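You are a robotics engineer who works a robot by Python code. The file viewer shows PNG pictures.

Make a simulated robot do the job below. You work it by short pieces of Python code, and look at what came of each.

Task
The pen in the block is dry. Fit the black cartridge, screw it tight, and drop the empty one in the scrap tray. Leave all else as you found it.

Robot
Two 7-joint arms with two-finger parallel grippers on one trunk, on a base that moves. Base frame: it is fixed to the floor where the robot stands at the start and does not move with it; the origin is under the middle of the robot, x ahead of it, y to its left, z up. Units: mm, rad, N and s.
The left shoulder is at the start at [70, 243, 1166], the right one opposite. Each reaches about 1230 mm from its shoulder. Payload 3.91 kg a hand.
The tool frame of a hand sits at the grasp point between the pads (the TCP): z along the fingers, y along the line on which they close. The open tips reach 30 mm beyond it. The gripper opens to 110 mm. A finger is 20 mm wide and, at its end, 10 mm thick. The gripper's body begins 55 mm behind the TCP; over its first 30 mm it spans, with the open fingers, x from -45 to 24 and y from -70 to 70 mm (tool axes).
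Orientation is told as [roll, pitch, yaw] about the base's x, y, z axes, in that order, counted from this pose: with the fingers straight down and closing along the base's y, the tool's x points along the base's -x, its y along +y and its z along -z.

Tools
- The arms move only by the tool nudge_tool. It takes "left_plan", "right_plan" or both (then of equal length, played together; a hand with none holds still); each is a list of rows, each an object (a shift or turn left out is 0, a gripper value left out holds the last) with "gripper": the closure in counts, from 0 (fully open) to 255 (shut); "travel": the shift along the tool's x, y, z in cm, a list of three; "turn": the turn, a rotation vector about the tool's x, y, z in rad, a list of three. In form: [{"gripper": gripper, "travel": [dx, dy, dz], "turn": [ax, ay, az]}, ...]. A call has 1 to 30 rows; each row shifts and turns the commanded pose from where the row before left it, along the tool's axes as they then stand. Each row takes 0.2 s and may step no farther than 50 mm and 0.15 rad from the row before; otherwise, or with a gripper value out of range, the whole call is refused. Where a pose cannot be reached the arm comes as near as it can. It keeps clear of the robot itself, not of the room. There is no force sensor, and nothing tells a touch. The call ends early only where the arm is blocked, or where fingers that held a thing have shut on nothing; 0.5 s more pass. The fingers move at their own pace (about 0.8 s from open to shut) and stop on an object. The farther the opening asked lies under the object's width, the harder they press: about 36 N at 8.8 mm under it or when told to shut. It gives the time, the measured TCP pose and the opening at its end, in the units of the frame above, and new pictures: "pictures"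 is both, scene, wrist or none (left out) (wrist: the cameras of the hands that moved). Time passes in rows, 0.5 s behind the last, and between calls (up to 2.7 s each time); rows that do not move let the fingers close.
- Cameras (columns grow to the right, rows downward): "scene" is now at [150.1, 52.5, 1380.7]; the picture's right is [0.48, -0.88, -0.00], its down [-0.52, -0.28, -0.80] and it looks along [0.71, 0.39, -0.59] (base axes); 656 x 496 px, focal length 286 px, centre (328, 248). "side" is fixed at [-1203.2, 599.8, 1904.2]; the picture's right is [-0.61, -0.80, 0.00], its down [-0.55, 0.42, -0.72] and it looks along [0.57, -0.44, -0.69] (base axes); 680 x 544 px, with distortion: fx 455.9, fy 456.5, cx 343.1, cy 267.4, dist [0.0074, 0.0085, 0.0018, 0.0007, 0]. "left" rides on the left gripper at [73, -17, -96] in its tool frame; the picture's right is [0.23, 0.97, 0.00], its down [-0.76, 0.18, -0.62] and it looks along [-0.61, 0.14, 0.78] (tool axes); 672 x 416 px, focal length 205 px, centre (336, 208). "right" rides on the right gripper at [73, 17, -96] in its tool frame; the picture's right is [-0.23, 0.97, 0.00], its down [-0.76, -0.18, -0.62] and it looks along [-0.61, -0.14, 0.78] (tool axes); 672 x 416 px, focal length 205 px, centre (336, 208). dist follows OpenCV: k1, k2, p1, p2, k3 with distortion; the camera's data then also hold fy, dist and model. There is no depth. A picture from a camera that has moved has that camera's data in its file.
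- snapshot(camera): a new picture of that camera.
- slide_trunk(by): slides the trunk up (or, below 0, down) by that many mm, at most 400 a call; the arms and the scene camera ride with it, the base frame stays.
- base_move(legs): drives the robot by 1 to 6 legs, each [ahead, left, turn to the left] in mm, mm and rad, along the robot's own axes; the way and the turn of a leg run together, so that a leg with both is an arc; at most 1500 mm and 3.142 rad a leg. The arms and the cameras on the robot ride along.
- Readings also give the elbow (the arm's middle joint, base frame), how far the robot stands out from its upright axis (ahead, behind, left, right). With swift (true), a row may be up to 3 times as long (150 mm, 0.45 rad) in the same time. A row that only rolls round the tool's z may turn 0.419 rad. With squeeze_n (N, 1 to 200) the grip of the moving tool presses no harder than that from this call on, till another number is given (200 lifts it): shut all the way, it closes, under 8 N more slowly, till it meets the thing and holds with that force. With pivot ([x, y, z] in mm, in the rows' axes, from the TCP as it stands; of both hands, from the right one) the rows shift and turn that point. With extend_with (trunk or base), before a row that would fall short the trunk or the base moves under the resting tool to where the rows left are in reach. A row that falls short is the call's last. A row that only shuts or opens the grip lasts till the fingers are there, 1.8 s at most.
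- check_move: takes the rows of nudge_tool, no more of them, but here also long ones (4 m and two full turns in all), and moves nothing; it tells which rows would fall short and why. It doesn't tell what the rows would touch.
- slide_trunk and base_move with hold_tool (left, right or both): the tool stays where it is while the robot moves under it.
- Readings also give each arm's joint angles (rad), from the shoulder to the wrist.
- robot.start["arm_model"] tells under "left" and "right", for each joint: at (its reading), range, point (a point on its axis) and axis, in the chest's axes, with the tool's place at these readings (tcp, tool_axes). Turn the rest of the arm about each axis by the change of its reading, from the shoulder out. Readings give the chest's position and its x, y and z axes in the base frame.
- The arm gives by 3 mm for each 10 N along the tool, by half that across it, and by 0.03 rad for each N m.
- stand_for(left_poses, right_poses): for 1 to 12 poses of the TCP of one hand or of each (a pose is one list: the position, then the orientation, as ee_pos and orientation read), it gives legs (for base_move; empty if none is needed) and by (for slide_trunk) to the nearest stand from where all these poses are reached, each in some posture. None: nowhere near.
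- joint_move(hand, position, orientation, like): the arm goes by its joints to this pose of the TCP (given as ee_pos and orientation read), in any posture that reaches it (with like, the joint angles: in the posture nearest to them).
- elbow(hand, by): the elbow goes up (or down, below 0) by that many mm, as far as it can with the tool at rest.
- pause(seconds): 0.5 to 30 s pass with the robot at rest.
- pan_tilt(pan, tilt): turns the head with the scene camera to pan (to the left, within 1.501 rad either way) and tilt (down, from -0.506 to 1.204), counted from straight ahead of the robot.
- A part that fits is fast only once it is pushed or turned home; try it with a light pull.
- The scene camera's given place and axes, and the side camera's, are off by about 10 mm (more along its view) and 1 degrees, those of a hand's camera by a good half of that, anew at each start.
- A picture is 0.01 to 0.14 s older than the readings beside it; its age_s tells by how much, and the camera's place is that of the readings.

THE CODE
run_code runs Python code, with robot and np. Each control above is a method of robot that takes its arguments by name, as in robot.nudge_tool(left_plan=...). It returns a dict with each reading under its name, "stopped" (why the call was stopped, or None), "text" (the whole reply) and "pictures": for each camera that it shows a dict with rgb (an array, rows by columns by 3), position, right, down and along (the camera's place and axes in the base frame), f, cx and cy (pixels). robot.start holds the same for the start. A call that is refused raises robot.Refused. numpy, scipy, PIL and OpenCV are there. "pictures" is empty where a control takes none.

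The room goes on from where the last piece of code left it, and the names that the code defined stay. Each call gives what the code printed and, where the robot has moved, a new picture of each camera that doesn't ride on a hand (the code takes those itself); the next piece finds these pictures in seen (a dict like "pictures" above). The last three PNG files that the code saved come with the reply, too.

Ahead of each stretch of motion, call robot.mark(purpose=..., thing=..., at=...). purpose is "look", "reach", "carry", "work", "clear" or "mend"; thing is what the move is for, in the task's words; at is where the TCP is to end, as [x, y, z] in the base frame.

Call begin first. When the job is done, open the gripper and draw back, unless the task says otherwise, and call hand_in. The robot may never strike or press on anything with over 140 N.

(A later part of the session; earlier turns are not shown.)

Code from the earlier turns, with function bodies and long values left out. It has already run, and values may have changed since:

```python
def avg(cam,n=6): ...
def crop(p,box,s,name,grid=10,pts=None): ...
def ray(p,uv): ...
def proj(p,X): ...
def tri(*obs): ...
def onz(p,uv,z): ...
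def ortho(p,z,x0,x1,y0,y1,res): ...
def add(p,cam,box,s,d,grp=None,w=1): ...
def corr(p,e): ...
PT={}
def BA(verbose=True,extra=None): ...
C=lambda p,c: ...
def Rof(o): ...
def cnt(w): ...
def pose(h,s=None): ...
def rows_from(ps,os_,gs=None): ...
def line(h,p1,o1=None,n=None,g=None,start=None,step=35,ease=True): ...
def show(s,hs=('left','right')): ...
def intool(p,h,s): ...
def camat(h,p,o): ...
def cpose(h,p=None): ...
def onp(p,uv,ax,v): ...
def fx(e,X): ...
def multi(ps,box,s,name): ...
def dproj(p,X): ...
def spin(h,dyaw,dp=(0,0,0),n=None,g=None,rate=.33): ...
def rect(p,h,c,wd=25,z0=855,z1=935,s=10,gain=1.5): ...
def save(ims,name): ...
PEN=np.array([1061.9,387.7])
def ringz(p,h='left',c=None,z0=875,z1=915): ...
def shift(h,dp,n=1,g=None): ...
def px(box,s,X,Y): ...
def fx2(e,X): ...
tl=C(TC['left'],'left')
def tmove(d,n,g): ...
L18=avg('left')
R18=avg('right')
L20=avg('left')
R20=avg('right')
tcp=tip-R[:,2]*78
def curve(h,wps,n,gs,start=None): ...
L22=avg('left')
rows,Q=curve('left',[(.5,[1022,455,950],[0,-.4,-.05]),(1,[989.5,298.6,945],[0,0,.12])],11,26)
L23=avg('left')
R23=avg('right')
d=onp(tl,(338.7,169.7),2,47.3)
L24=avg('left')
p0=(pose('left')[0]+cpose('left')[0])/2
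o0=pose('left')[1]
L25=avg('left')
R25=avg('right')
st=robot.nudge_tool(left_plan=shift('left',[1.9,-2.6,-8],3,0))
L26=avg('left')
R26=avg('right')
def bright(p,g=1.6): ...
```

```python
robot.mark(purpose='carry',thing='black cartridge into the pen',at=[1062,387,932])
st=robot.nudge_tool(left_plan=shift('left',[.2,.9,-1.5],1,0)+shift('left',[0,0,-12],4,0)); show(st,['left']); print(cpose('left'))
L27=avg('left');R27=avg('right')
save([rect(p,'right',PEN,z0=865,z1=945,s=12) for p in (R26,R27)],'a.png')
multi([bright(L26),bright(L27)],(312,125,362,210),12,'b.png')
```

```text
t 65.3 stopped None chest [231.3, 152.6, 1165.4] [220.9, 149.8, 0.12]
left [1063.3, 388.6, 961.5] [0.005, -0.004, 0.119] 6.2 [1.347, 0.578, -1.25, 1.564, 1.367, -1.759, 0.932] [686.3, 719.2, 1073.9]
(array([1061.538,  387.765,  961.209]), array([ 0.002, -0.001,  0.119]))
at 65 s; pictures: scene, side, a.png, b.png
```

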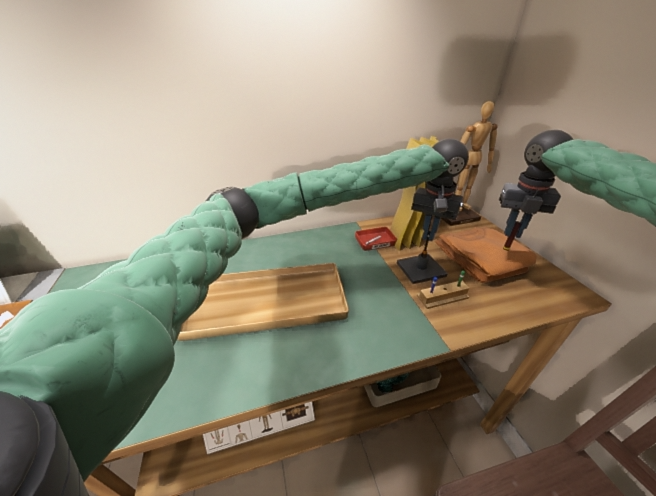

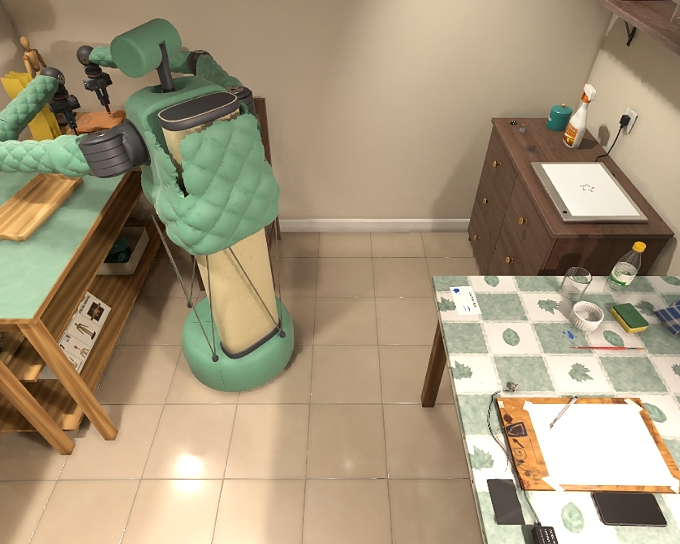

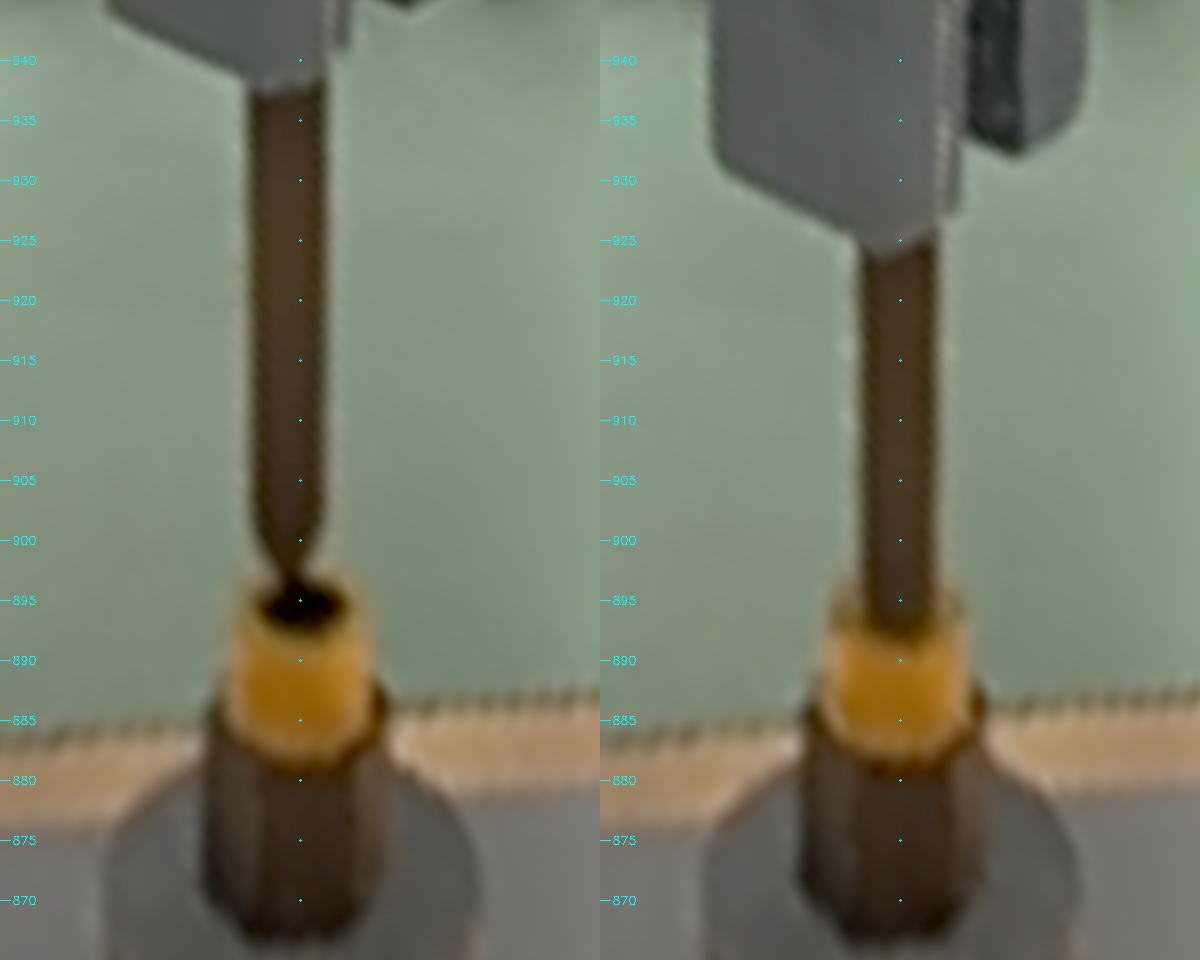

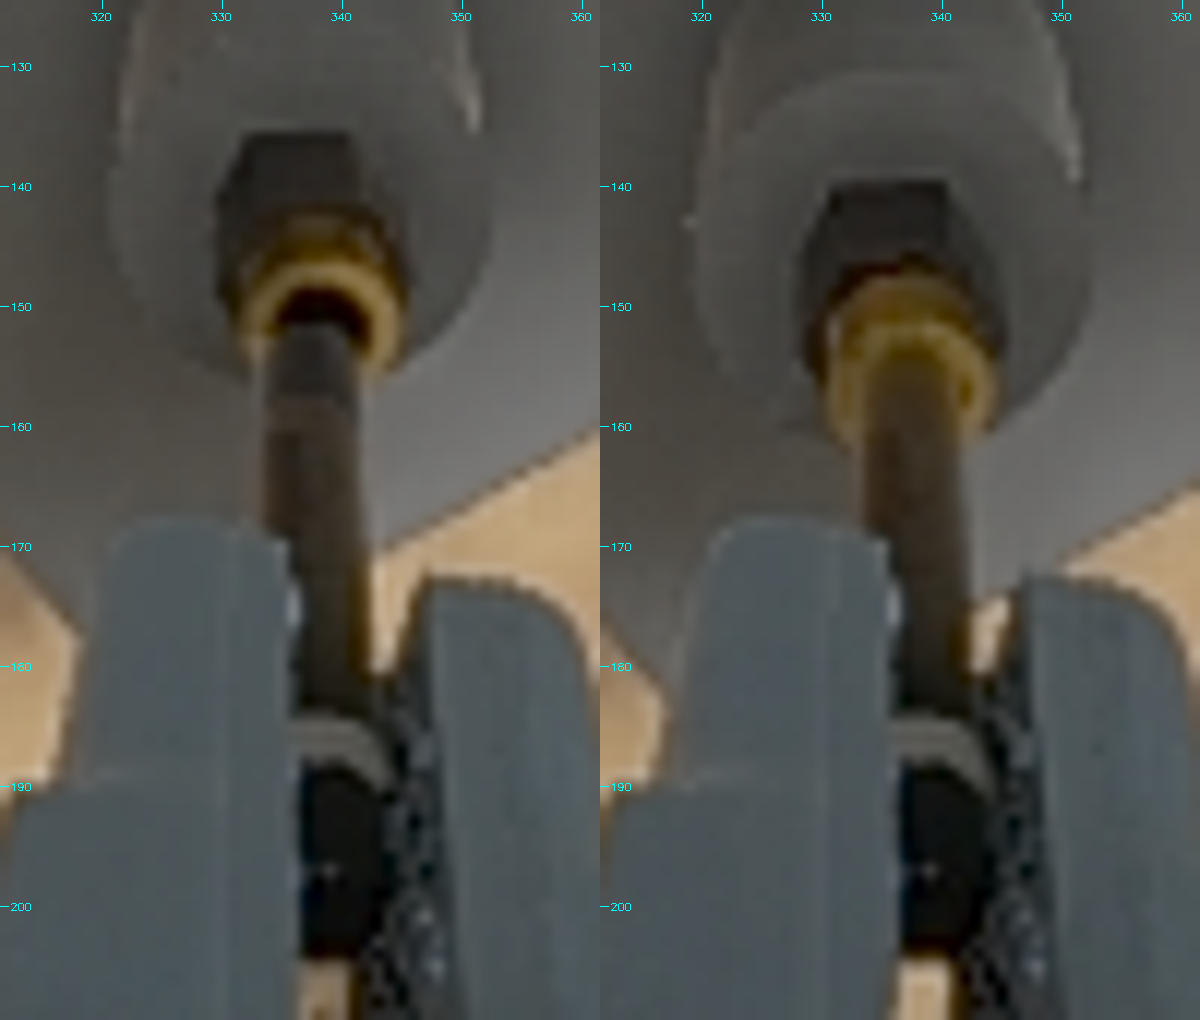

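```python
robot.mark(purpose='work',thing='black cartridge (press home)',at=[1062,387,929])
st=robot.nudge_tool(left_plan=shift('left',[0,-.3,-24],4,0)+shift('left',[0,0,-9.5],4,0)); show(st,['left']); print(cpose('left'))
L28=avg('left');R28=avg('right')
def like(p,q):
    r=dict(q);r['rgb']=p['rgb'];return r
save([rect(like(p,R20),'right',PEN,z0=865,z1=945,s=12) for p in (R18,R28)],'a.png')
multi([bright(L18),bright(L27),bright(L28)],(312,135,362,215),11,'b.png')
```

```text
t 67.1 stopped None chest [230.6, 152.4, 1165.6] [220.9, 149.8, 0.12]
left [1062.6, 387.7, 929.7] [0.005, -0.006, 0.119] 6.2 [1.314, 0.578, -1.258, 1.56, 1.337, -1.73, 0.927] [683.0, 718.2, 1057.3]
(array([1061.579,  387.395,  929.975]), array([ 0.004, -0.004,  0.121]))
at 67 s; pictures: scene, side, a.png, b.png
```

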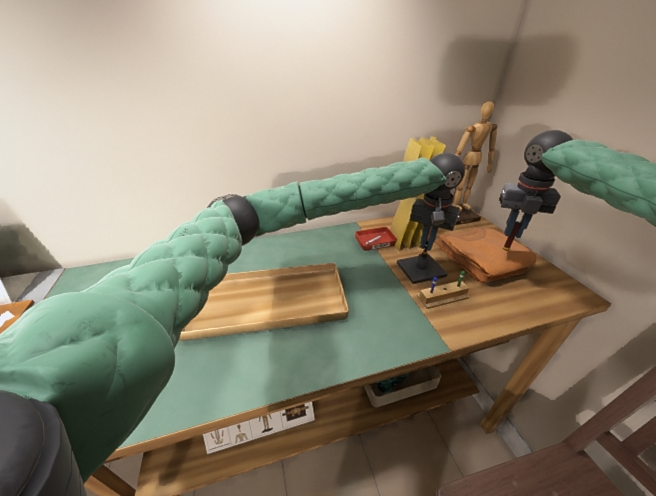

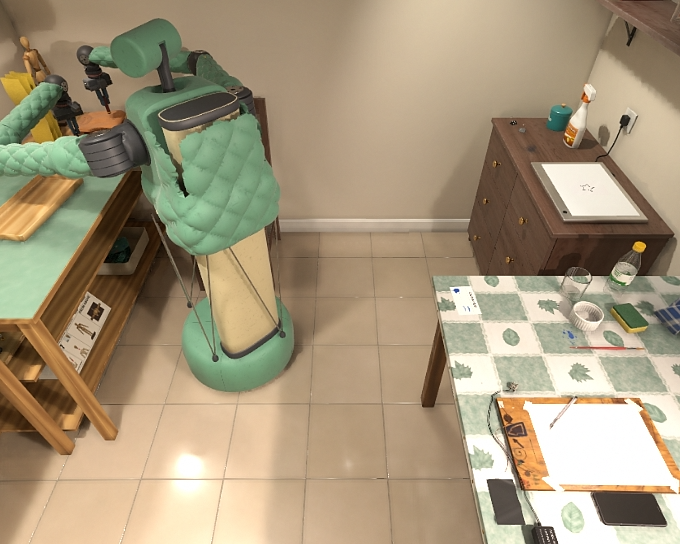

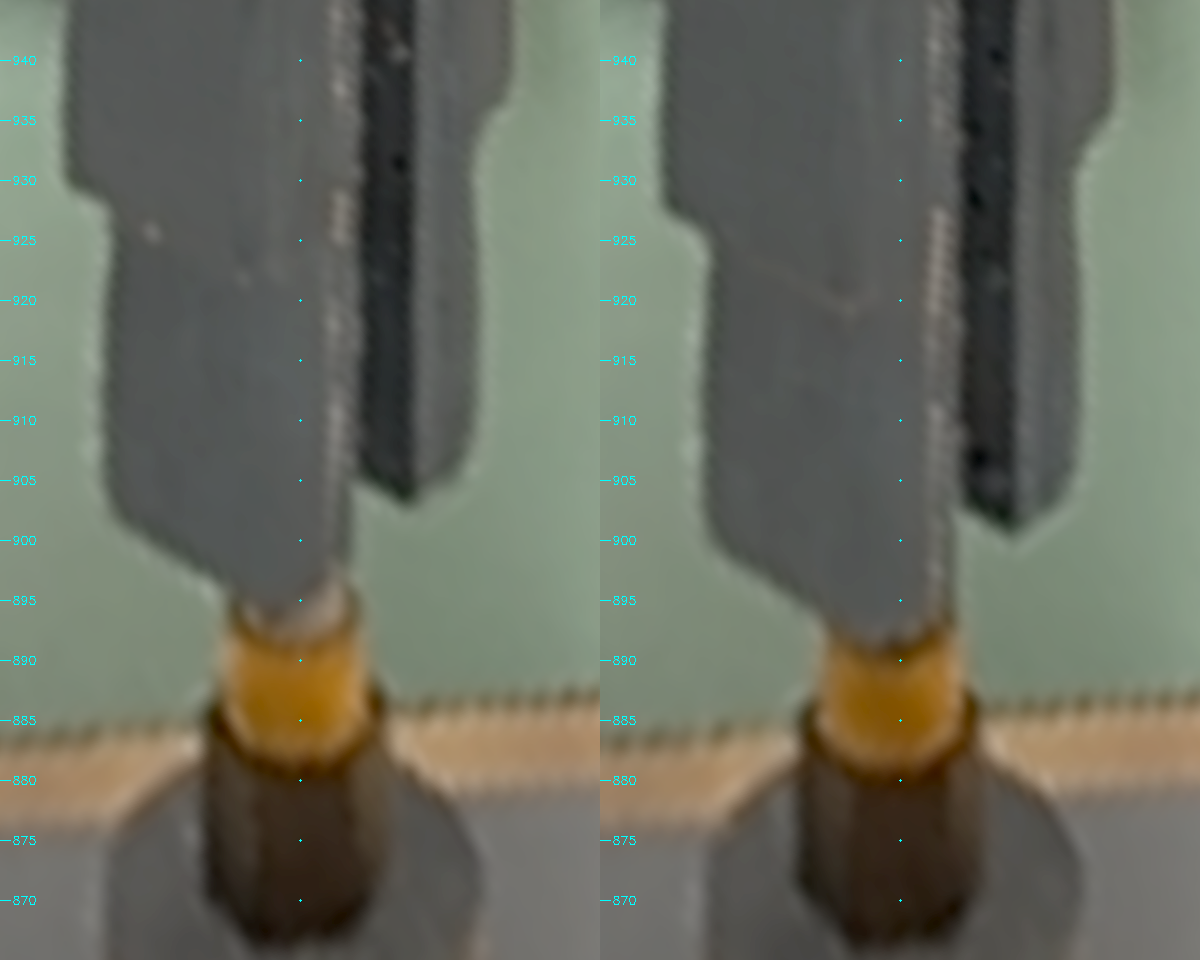

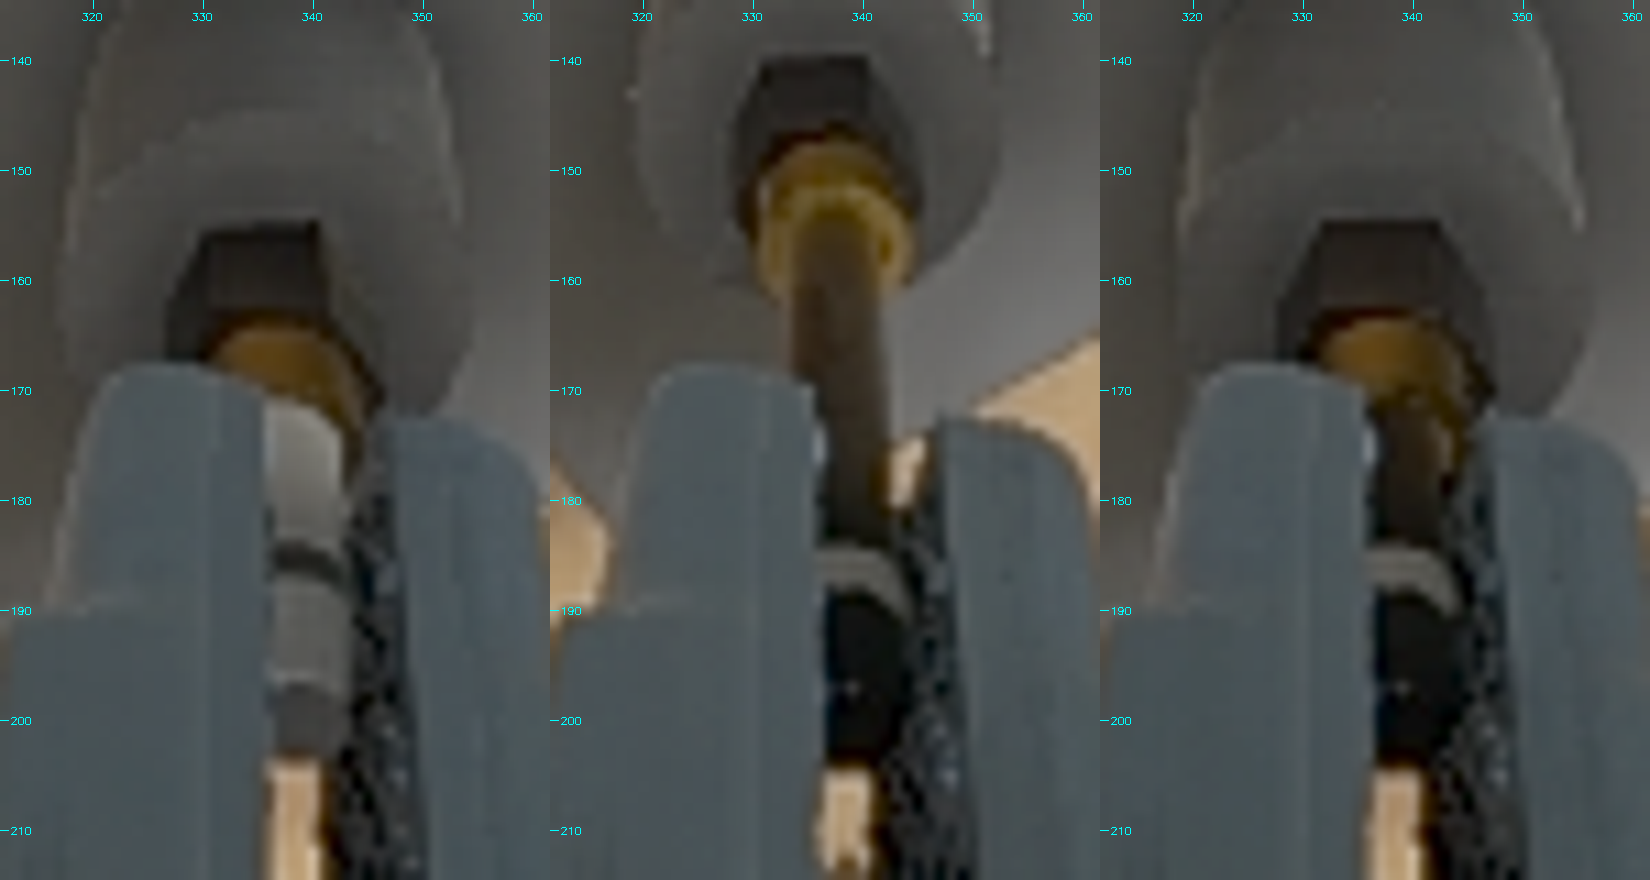

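```python
st=robot.nudge_tool(left_plan=shift('left',[0,.3,-4],3,0)); show(st,['left']); print(cpose('left'))
L29=avg('left');R29=avg('right')
save([rect(like(p,R20),'right',PEN,z0=865,z1=945,s=10) for p in (R18,R28,R29)],'a.png')
multi([bright(L18),bright(L28),bright(L29)],(312,135,362,215),11,'b.png')
```

```text
t 67.8 stopped None chest [229.9, 151.2, 1164.4] [220.9, 149.8, 0.12]
left [1062.9, 387.9, 929.5] [0.003, -0.006, 0.119] 6.2 [1.314, 0.576, -1.258, 1.557, 1.337, -1.728, 0.925] [683.0, 718.2, 1057.3]
(array([1061.937,  387.66 ,  929.707]), array([ 0.002, -0.004,  0.121]))
at 68 s; pictures: scene, side, a.png, b.png
```

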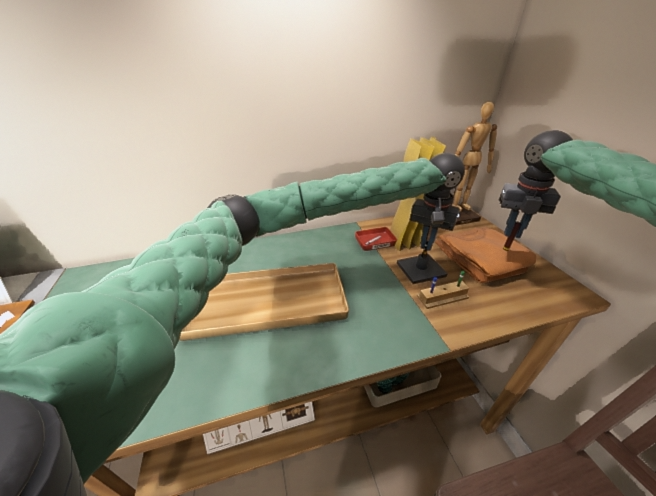

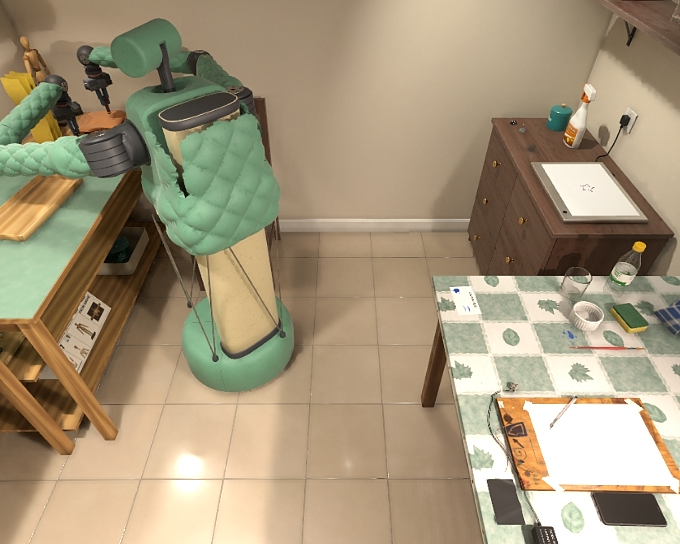

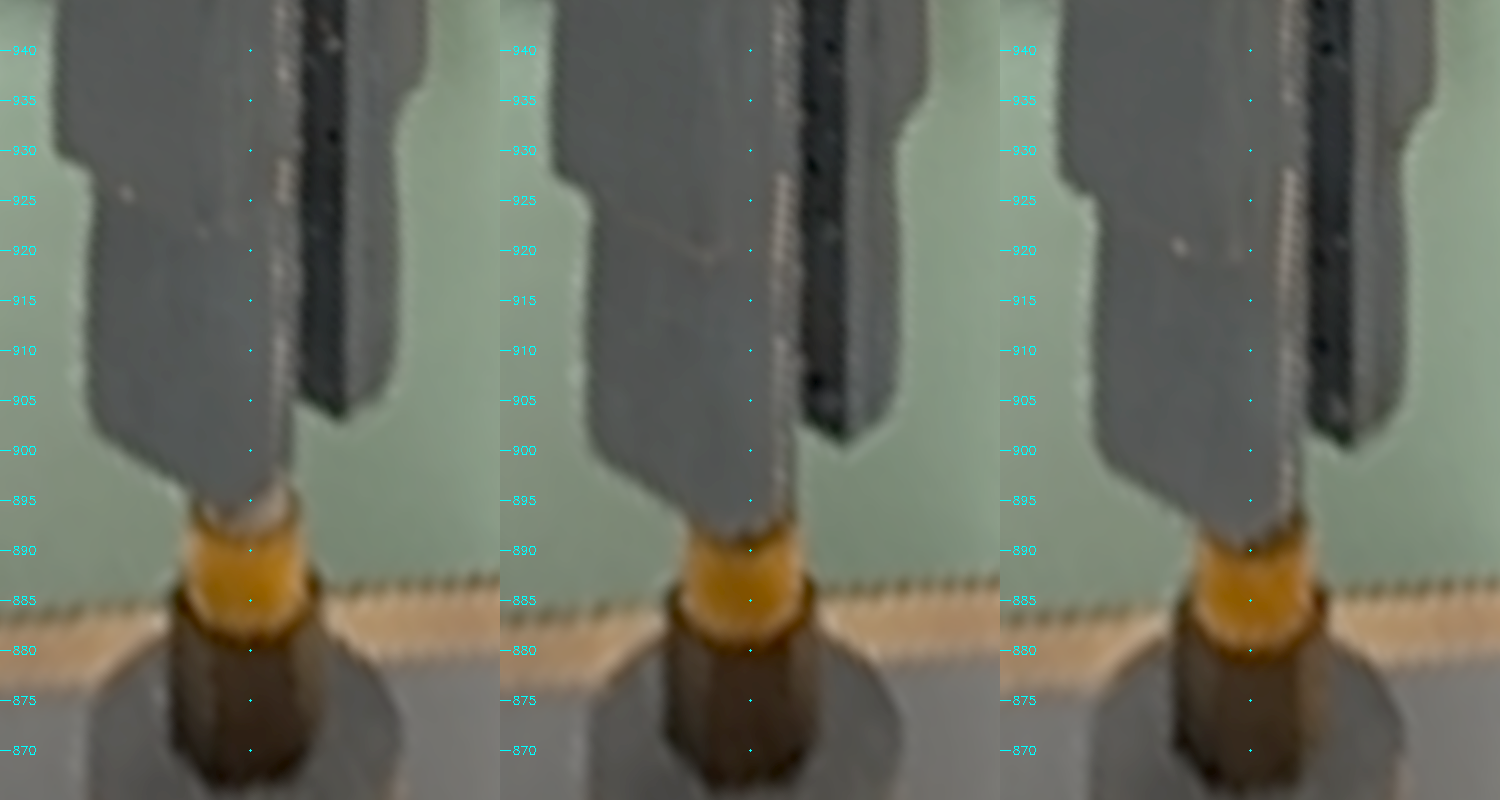

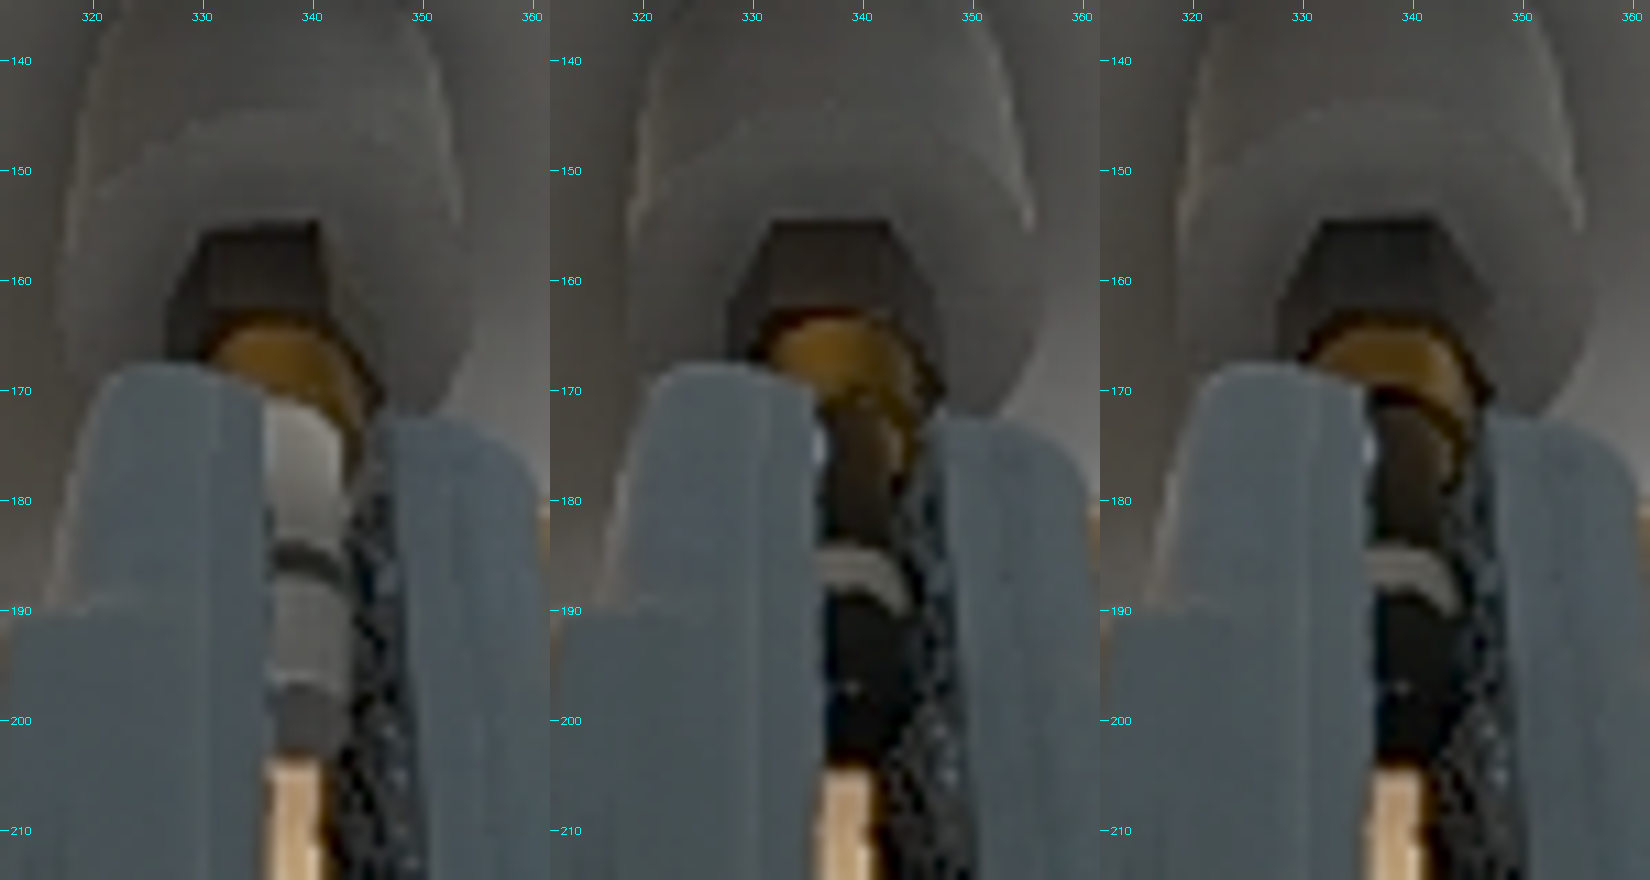

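```python
robot.mark(purpose='work',thing='black cartridge (light pull)',at=[1062,387,935])
st=robot.nudge_tool(left_plan=shift('left',[0,0,11],4,0)); show(st,['left']); print(cpose('left'))
L30=avg('left');R30=avg('right')
save([rect(like(p,R20),'right',PEN,z0=865,z1=945,s=10) for p in (R18,R29,R30)],'a.png')
multi([bright(L18),bright(L29),bright(L30)],(312,135,362,215),11,'b.png')
```

```text
t 68.9 stopped None chest [231.2, 152.5, 1165.1] [220.9, 149.8, 0.12]
left [1062.6, 387.8, 934.1] [0.005, -0.004, 0.119] 6.2 [1.318, 0.576, -1.255, 1.56, 1.34, -1.737, 0.927] [683.2, 718.3, 1060.7]
(array([1061.712,  386.461,  933.569]), array([ 0.003, -0.   ,  0.121]))
at 69 s; pictures: scene, side, a.png, b.png
```

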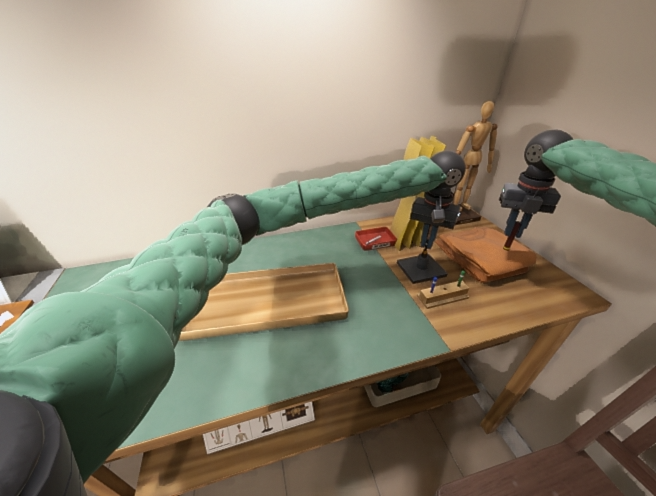

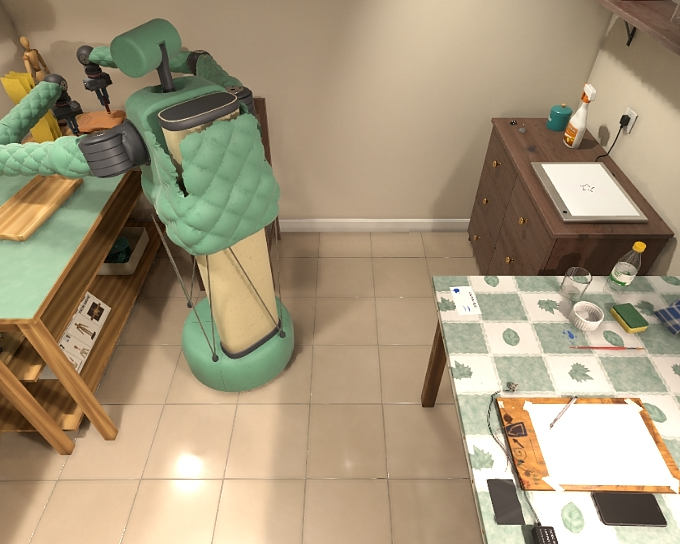

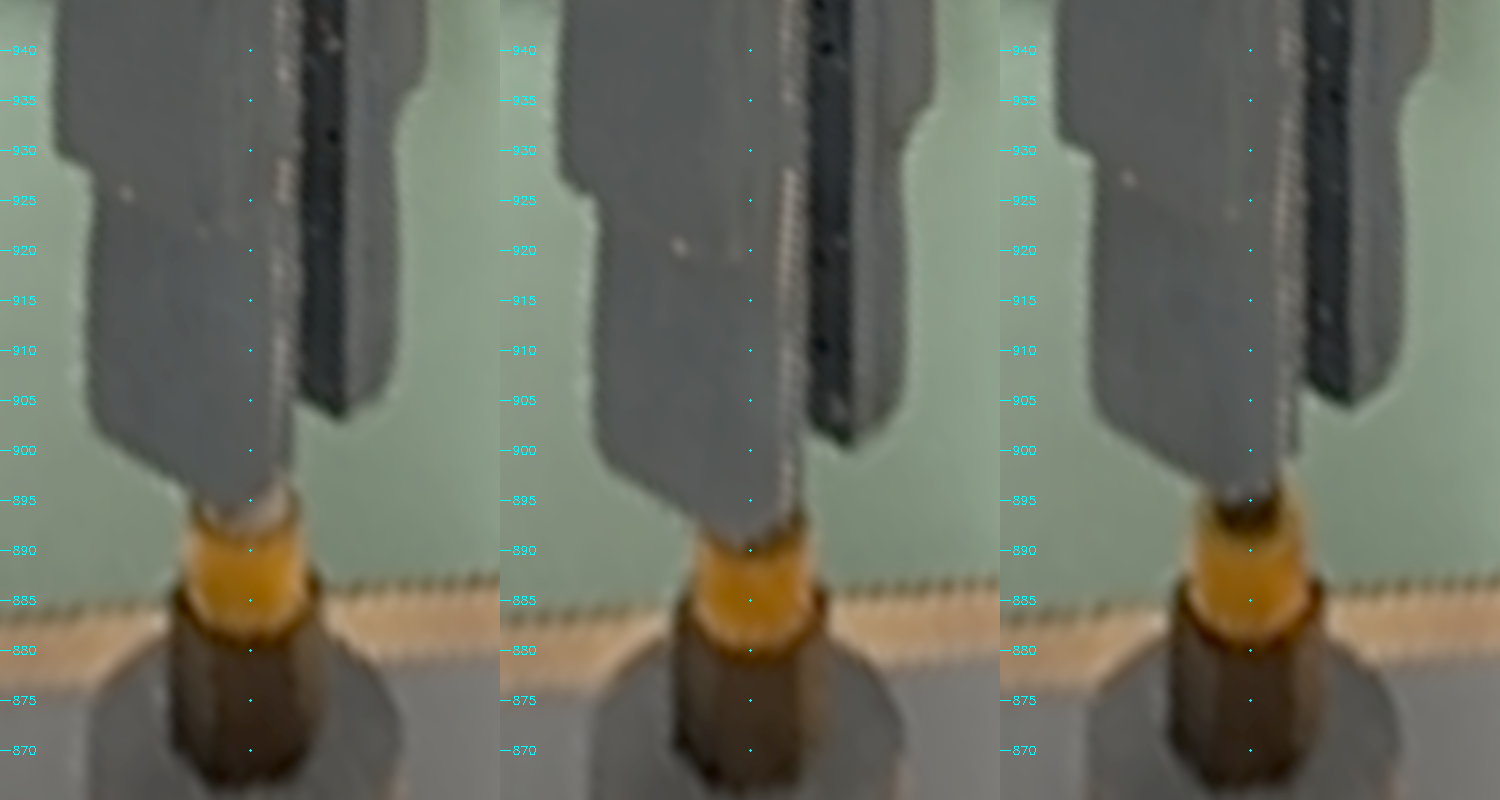

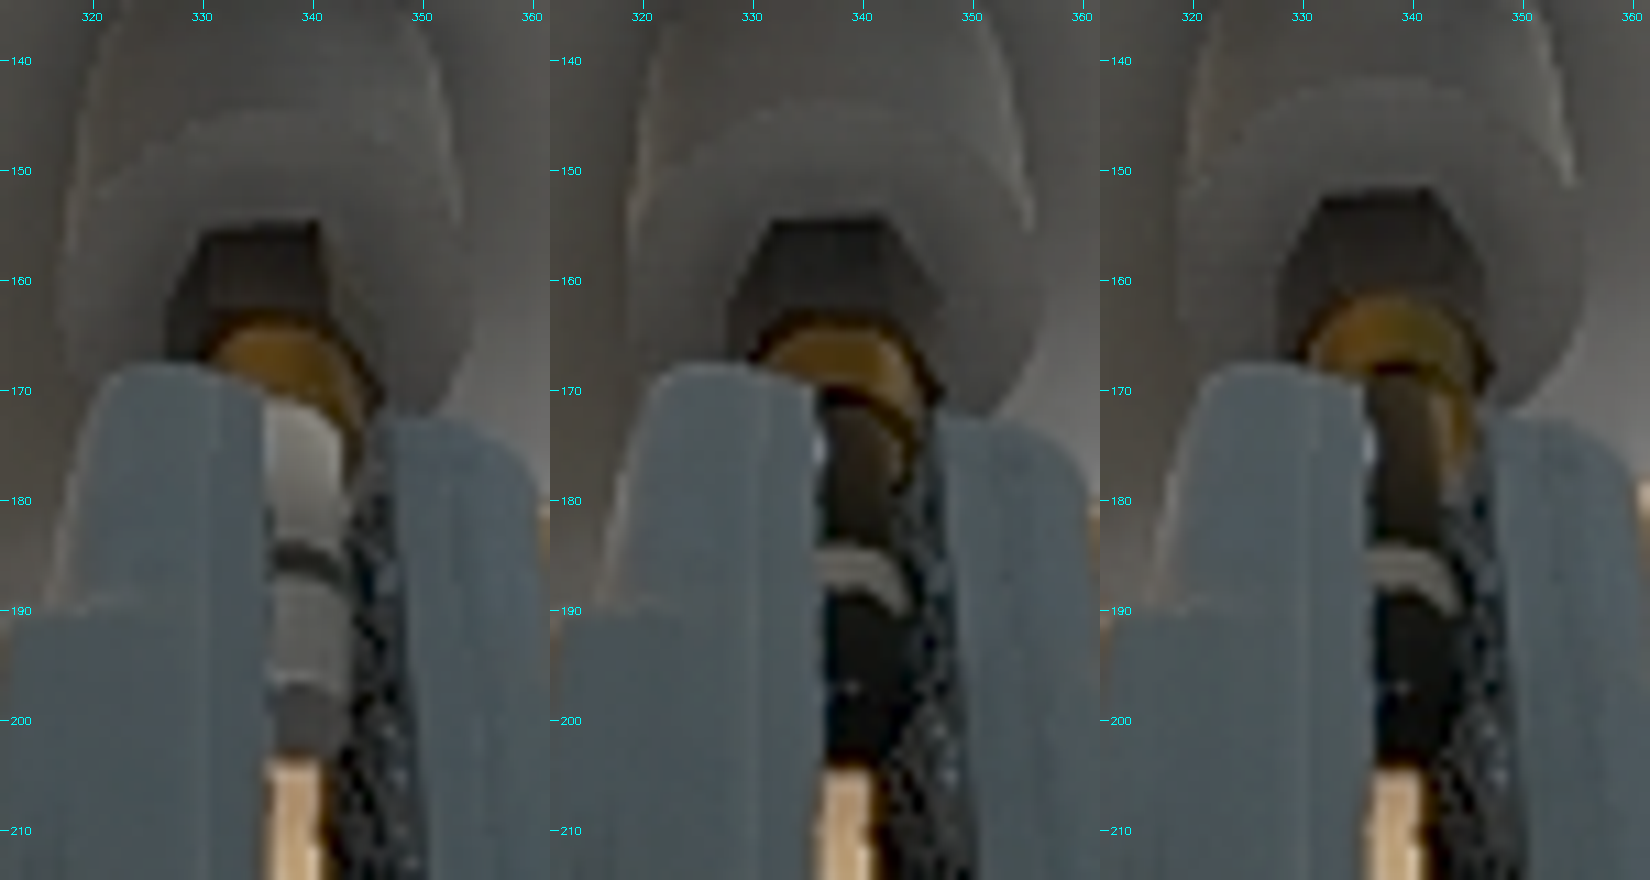

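```python
robot.mark(purpose='work',thing='black cartridge (lift clear and press home again)',at=[1062,387,930])
st=robot.nudge_tool(left_plan=shift('left',[0,0,44],5,0)); show(st,['left']); print(cpose('left'))
L31=avg('left');R31=avg('right')
save([rect(like(p,R20),'right',PEN,z0=865,z1=945,s=12) for p in (R26,R31)],'a.png')
multi([bright(L26),bright(L31)],(312,125,362,195),13,'b.png')
```

```text
t 70.4 stopped None chest [231.2, 152.5, 1165.3] [220.9, 149.8, 0.12]
left [1063.0, 386.8, 978.4] [0.005, -0.004, 0.119] 6.2 [1.363, 0.576, -1.239, 1.562, 1.377, -1.778, 0.934] [686.6, 714.4, 1083.1]
(array([1062.531,  388.654,  977.801]), array([ 0.003, -0.002,  0.119]))
at 70 s; pictures: scene, side, a.png, b.png
```

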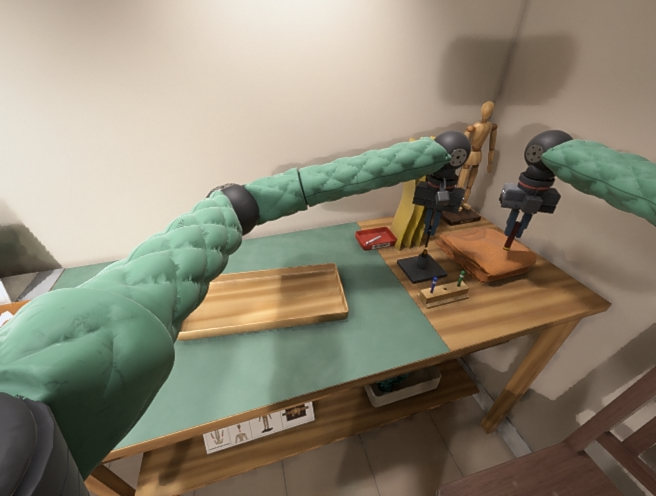

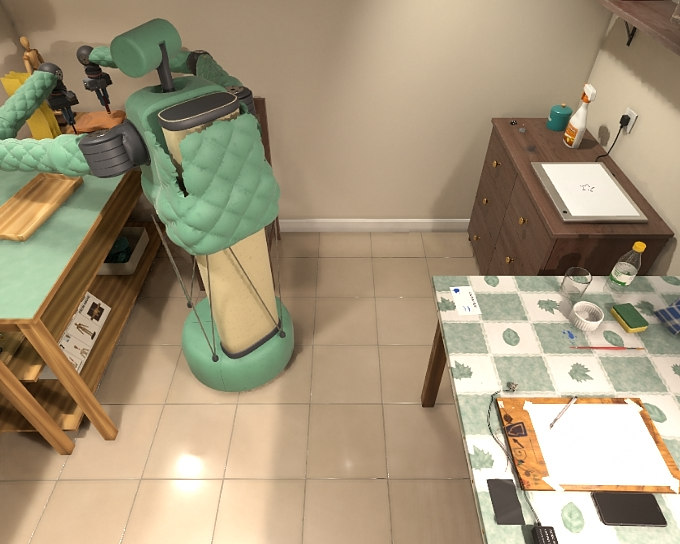

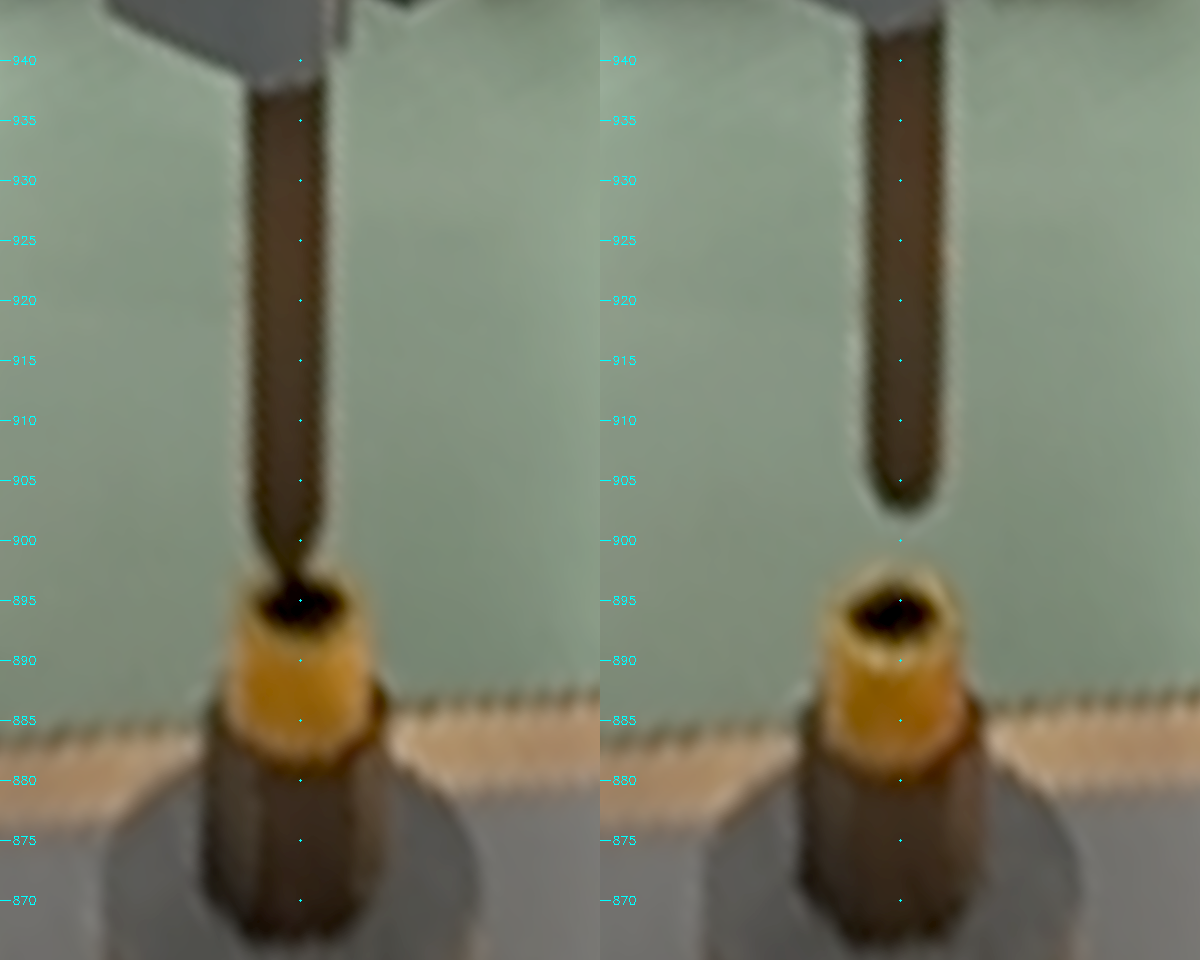

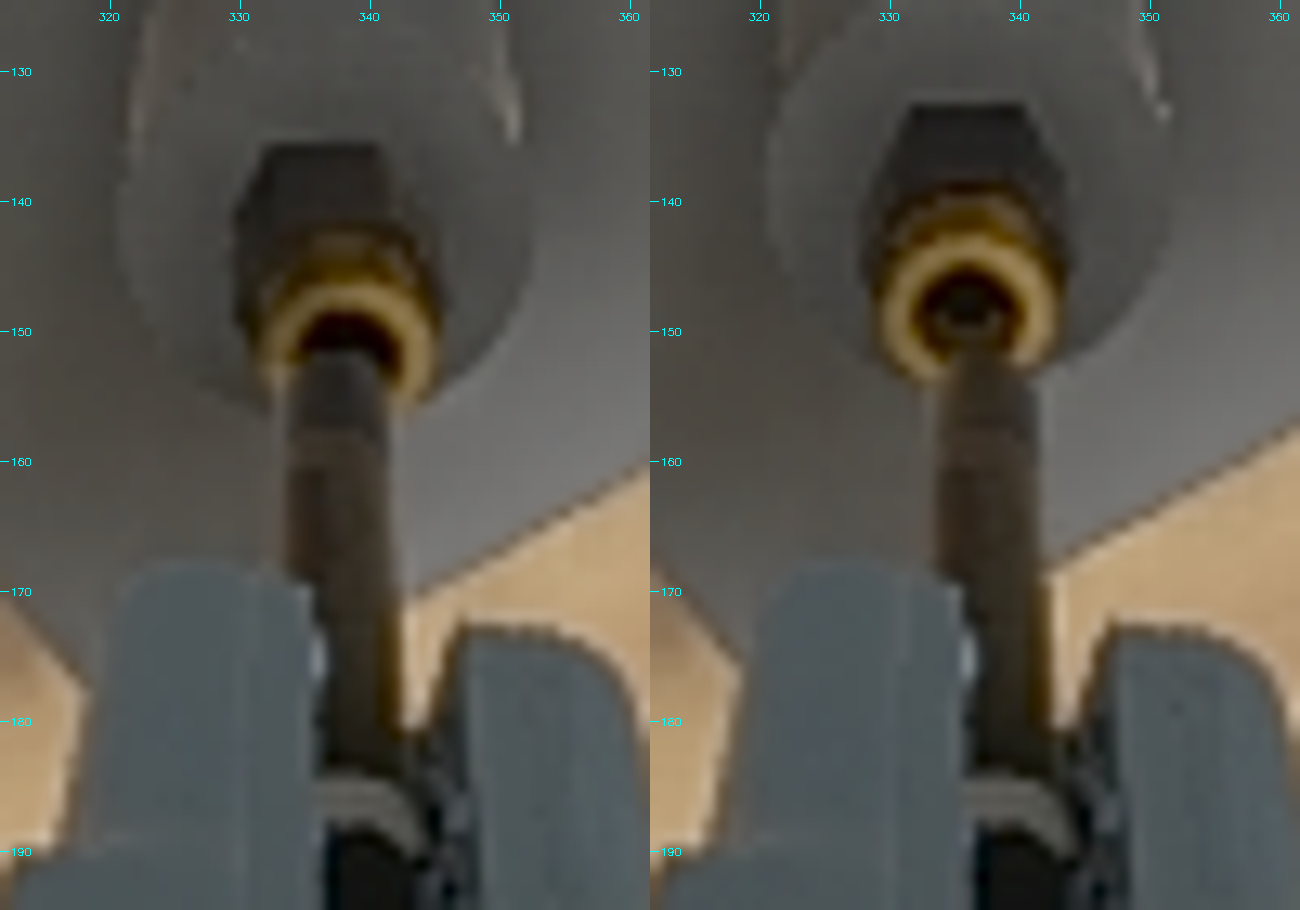

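```python
st=robot.nudge_tool(left_plan=shift('left',[0,-1.0,-4],1,0)+shift('left',[0,0,-12],3,0)); show(st,['left'])
zc=(cpose('left')[0][2]+st['left_ee_pos'][2])/2; print(zc); L32=avg('left')
if zc<964.5:
    st=robot.nudge_tool(left_plan=shift('left',[0,0,-27],4,0)+shift('left',[0,0,-13.5],5,0)); show(st,['left']); print(cpose('left'))
L33=avg('left');R33=avg('right')
save([rect(like(p,R20),'right',PEN,z0=865,z1=945,s=10) for p in (R18,R29,R33)],'a.png')
multi([bright(L32),bright(L29),bright(L33)],(312,135,362,215),11,'b.png')
```

```text
t 71.6 stopped None chest [231.2, 152.4, 1165.3] [220.9, 149.8, 0.12]
left [1061.8, 385.2, 962.8] [0.005, -0.004, 0.119] 6.2 [1.346, 0.574, -1.244, 1.566, 1.363, -1.765, 0.935] [686.7, 715.8, 1072.1]
962.7822948848004
t 73.5 stopped None chest [229.5, 151.9, 1164.1] [220.9, 149.8, 0.12]
left [1063.9, 385.7, 931.0] [-0.001, -0.004, 0.117] 6.2 [1.321, 0.576, -1.269, 1.553, 1.346, -1.721, 0.927] [684.7, 718.1, 1058.2]
(array([1063.382,  387.309,  929.846]), array([-0.001, -0.002,  0.119]))
at 74 s; pictures: scene, side, a.png, b.png
```

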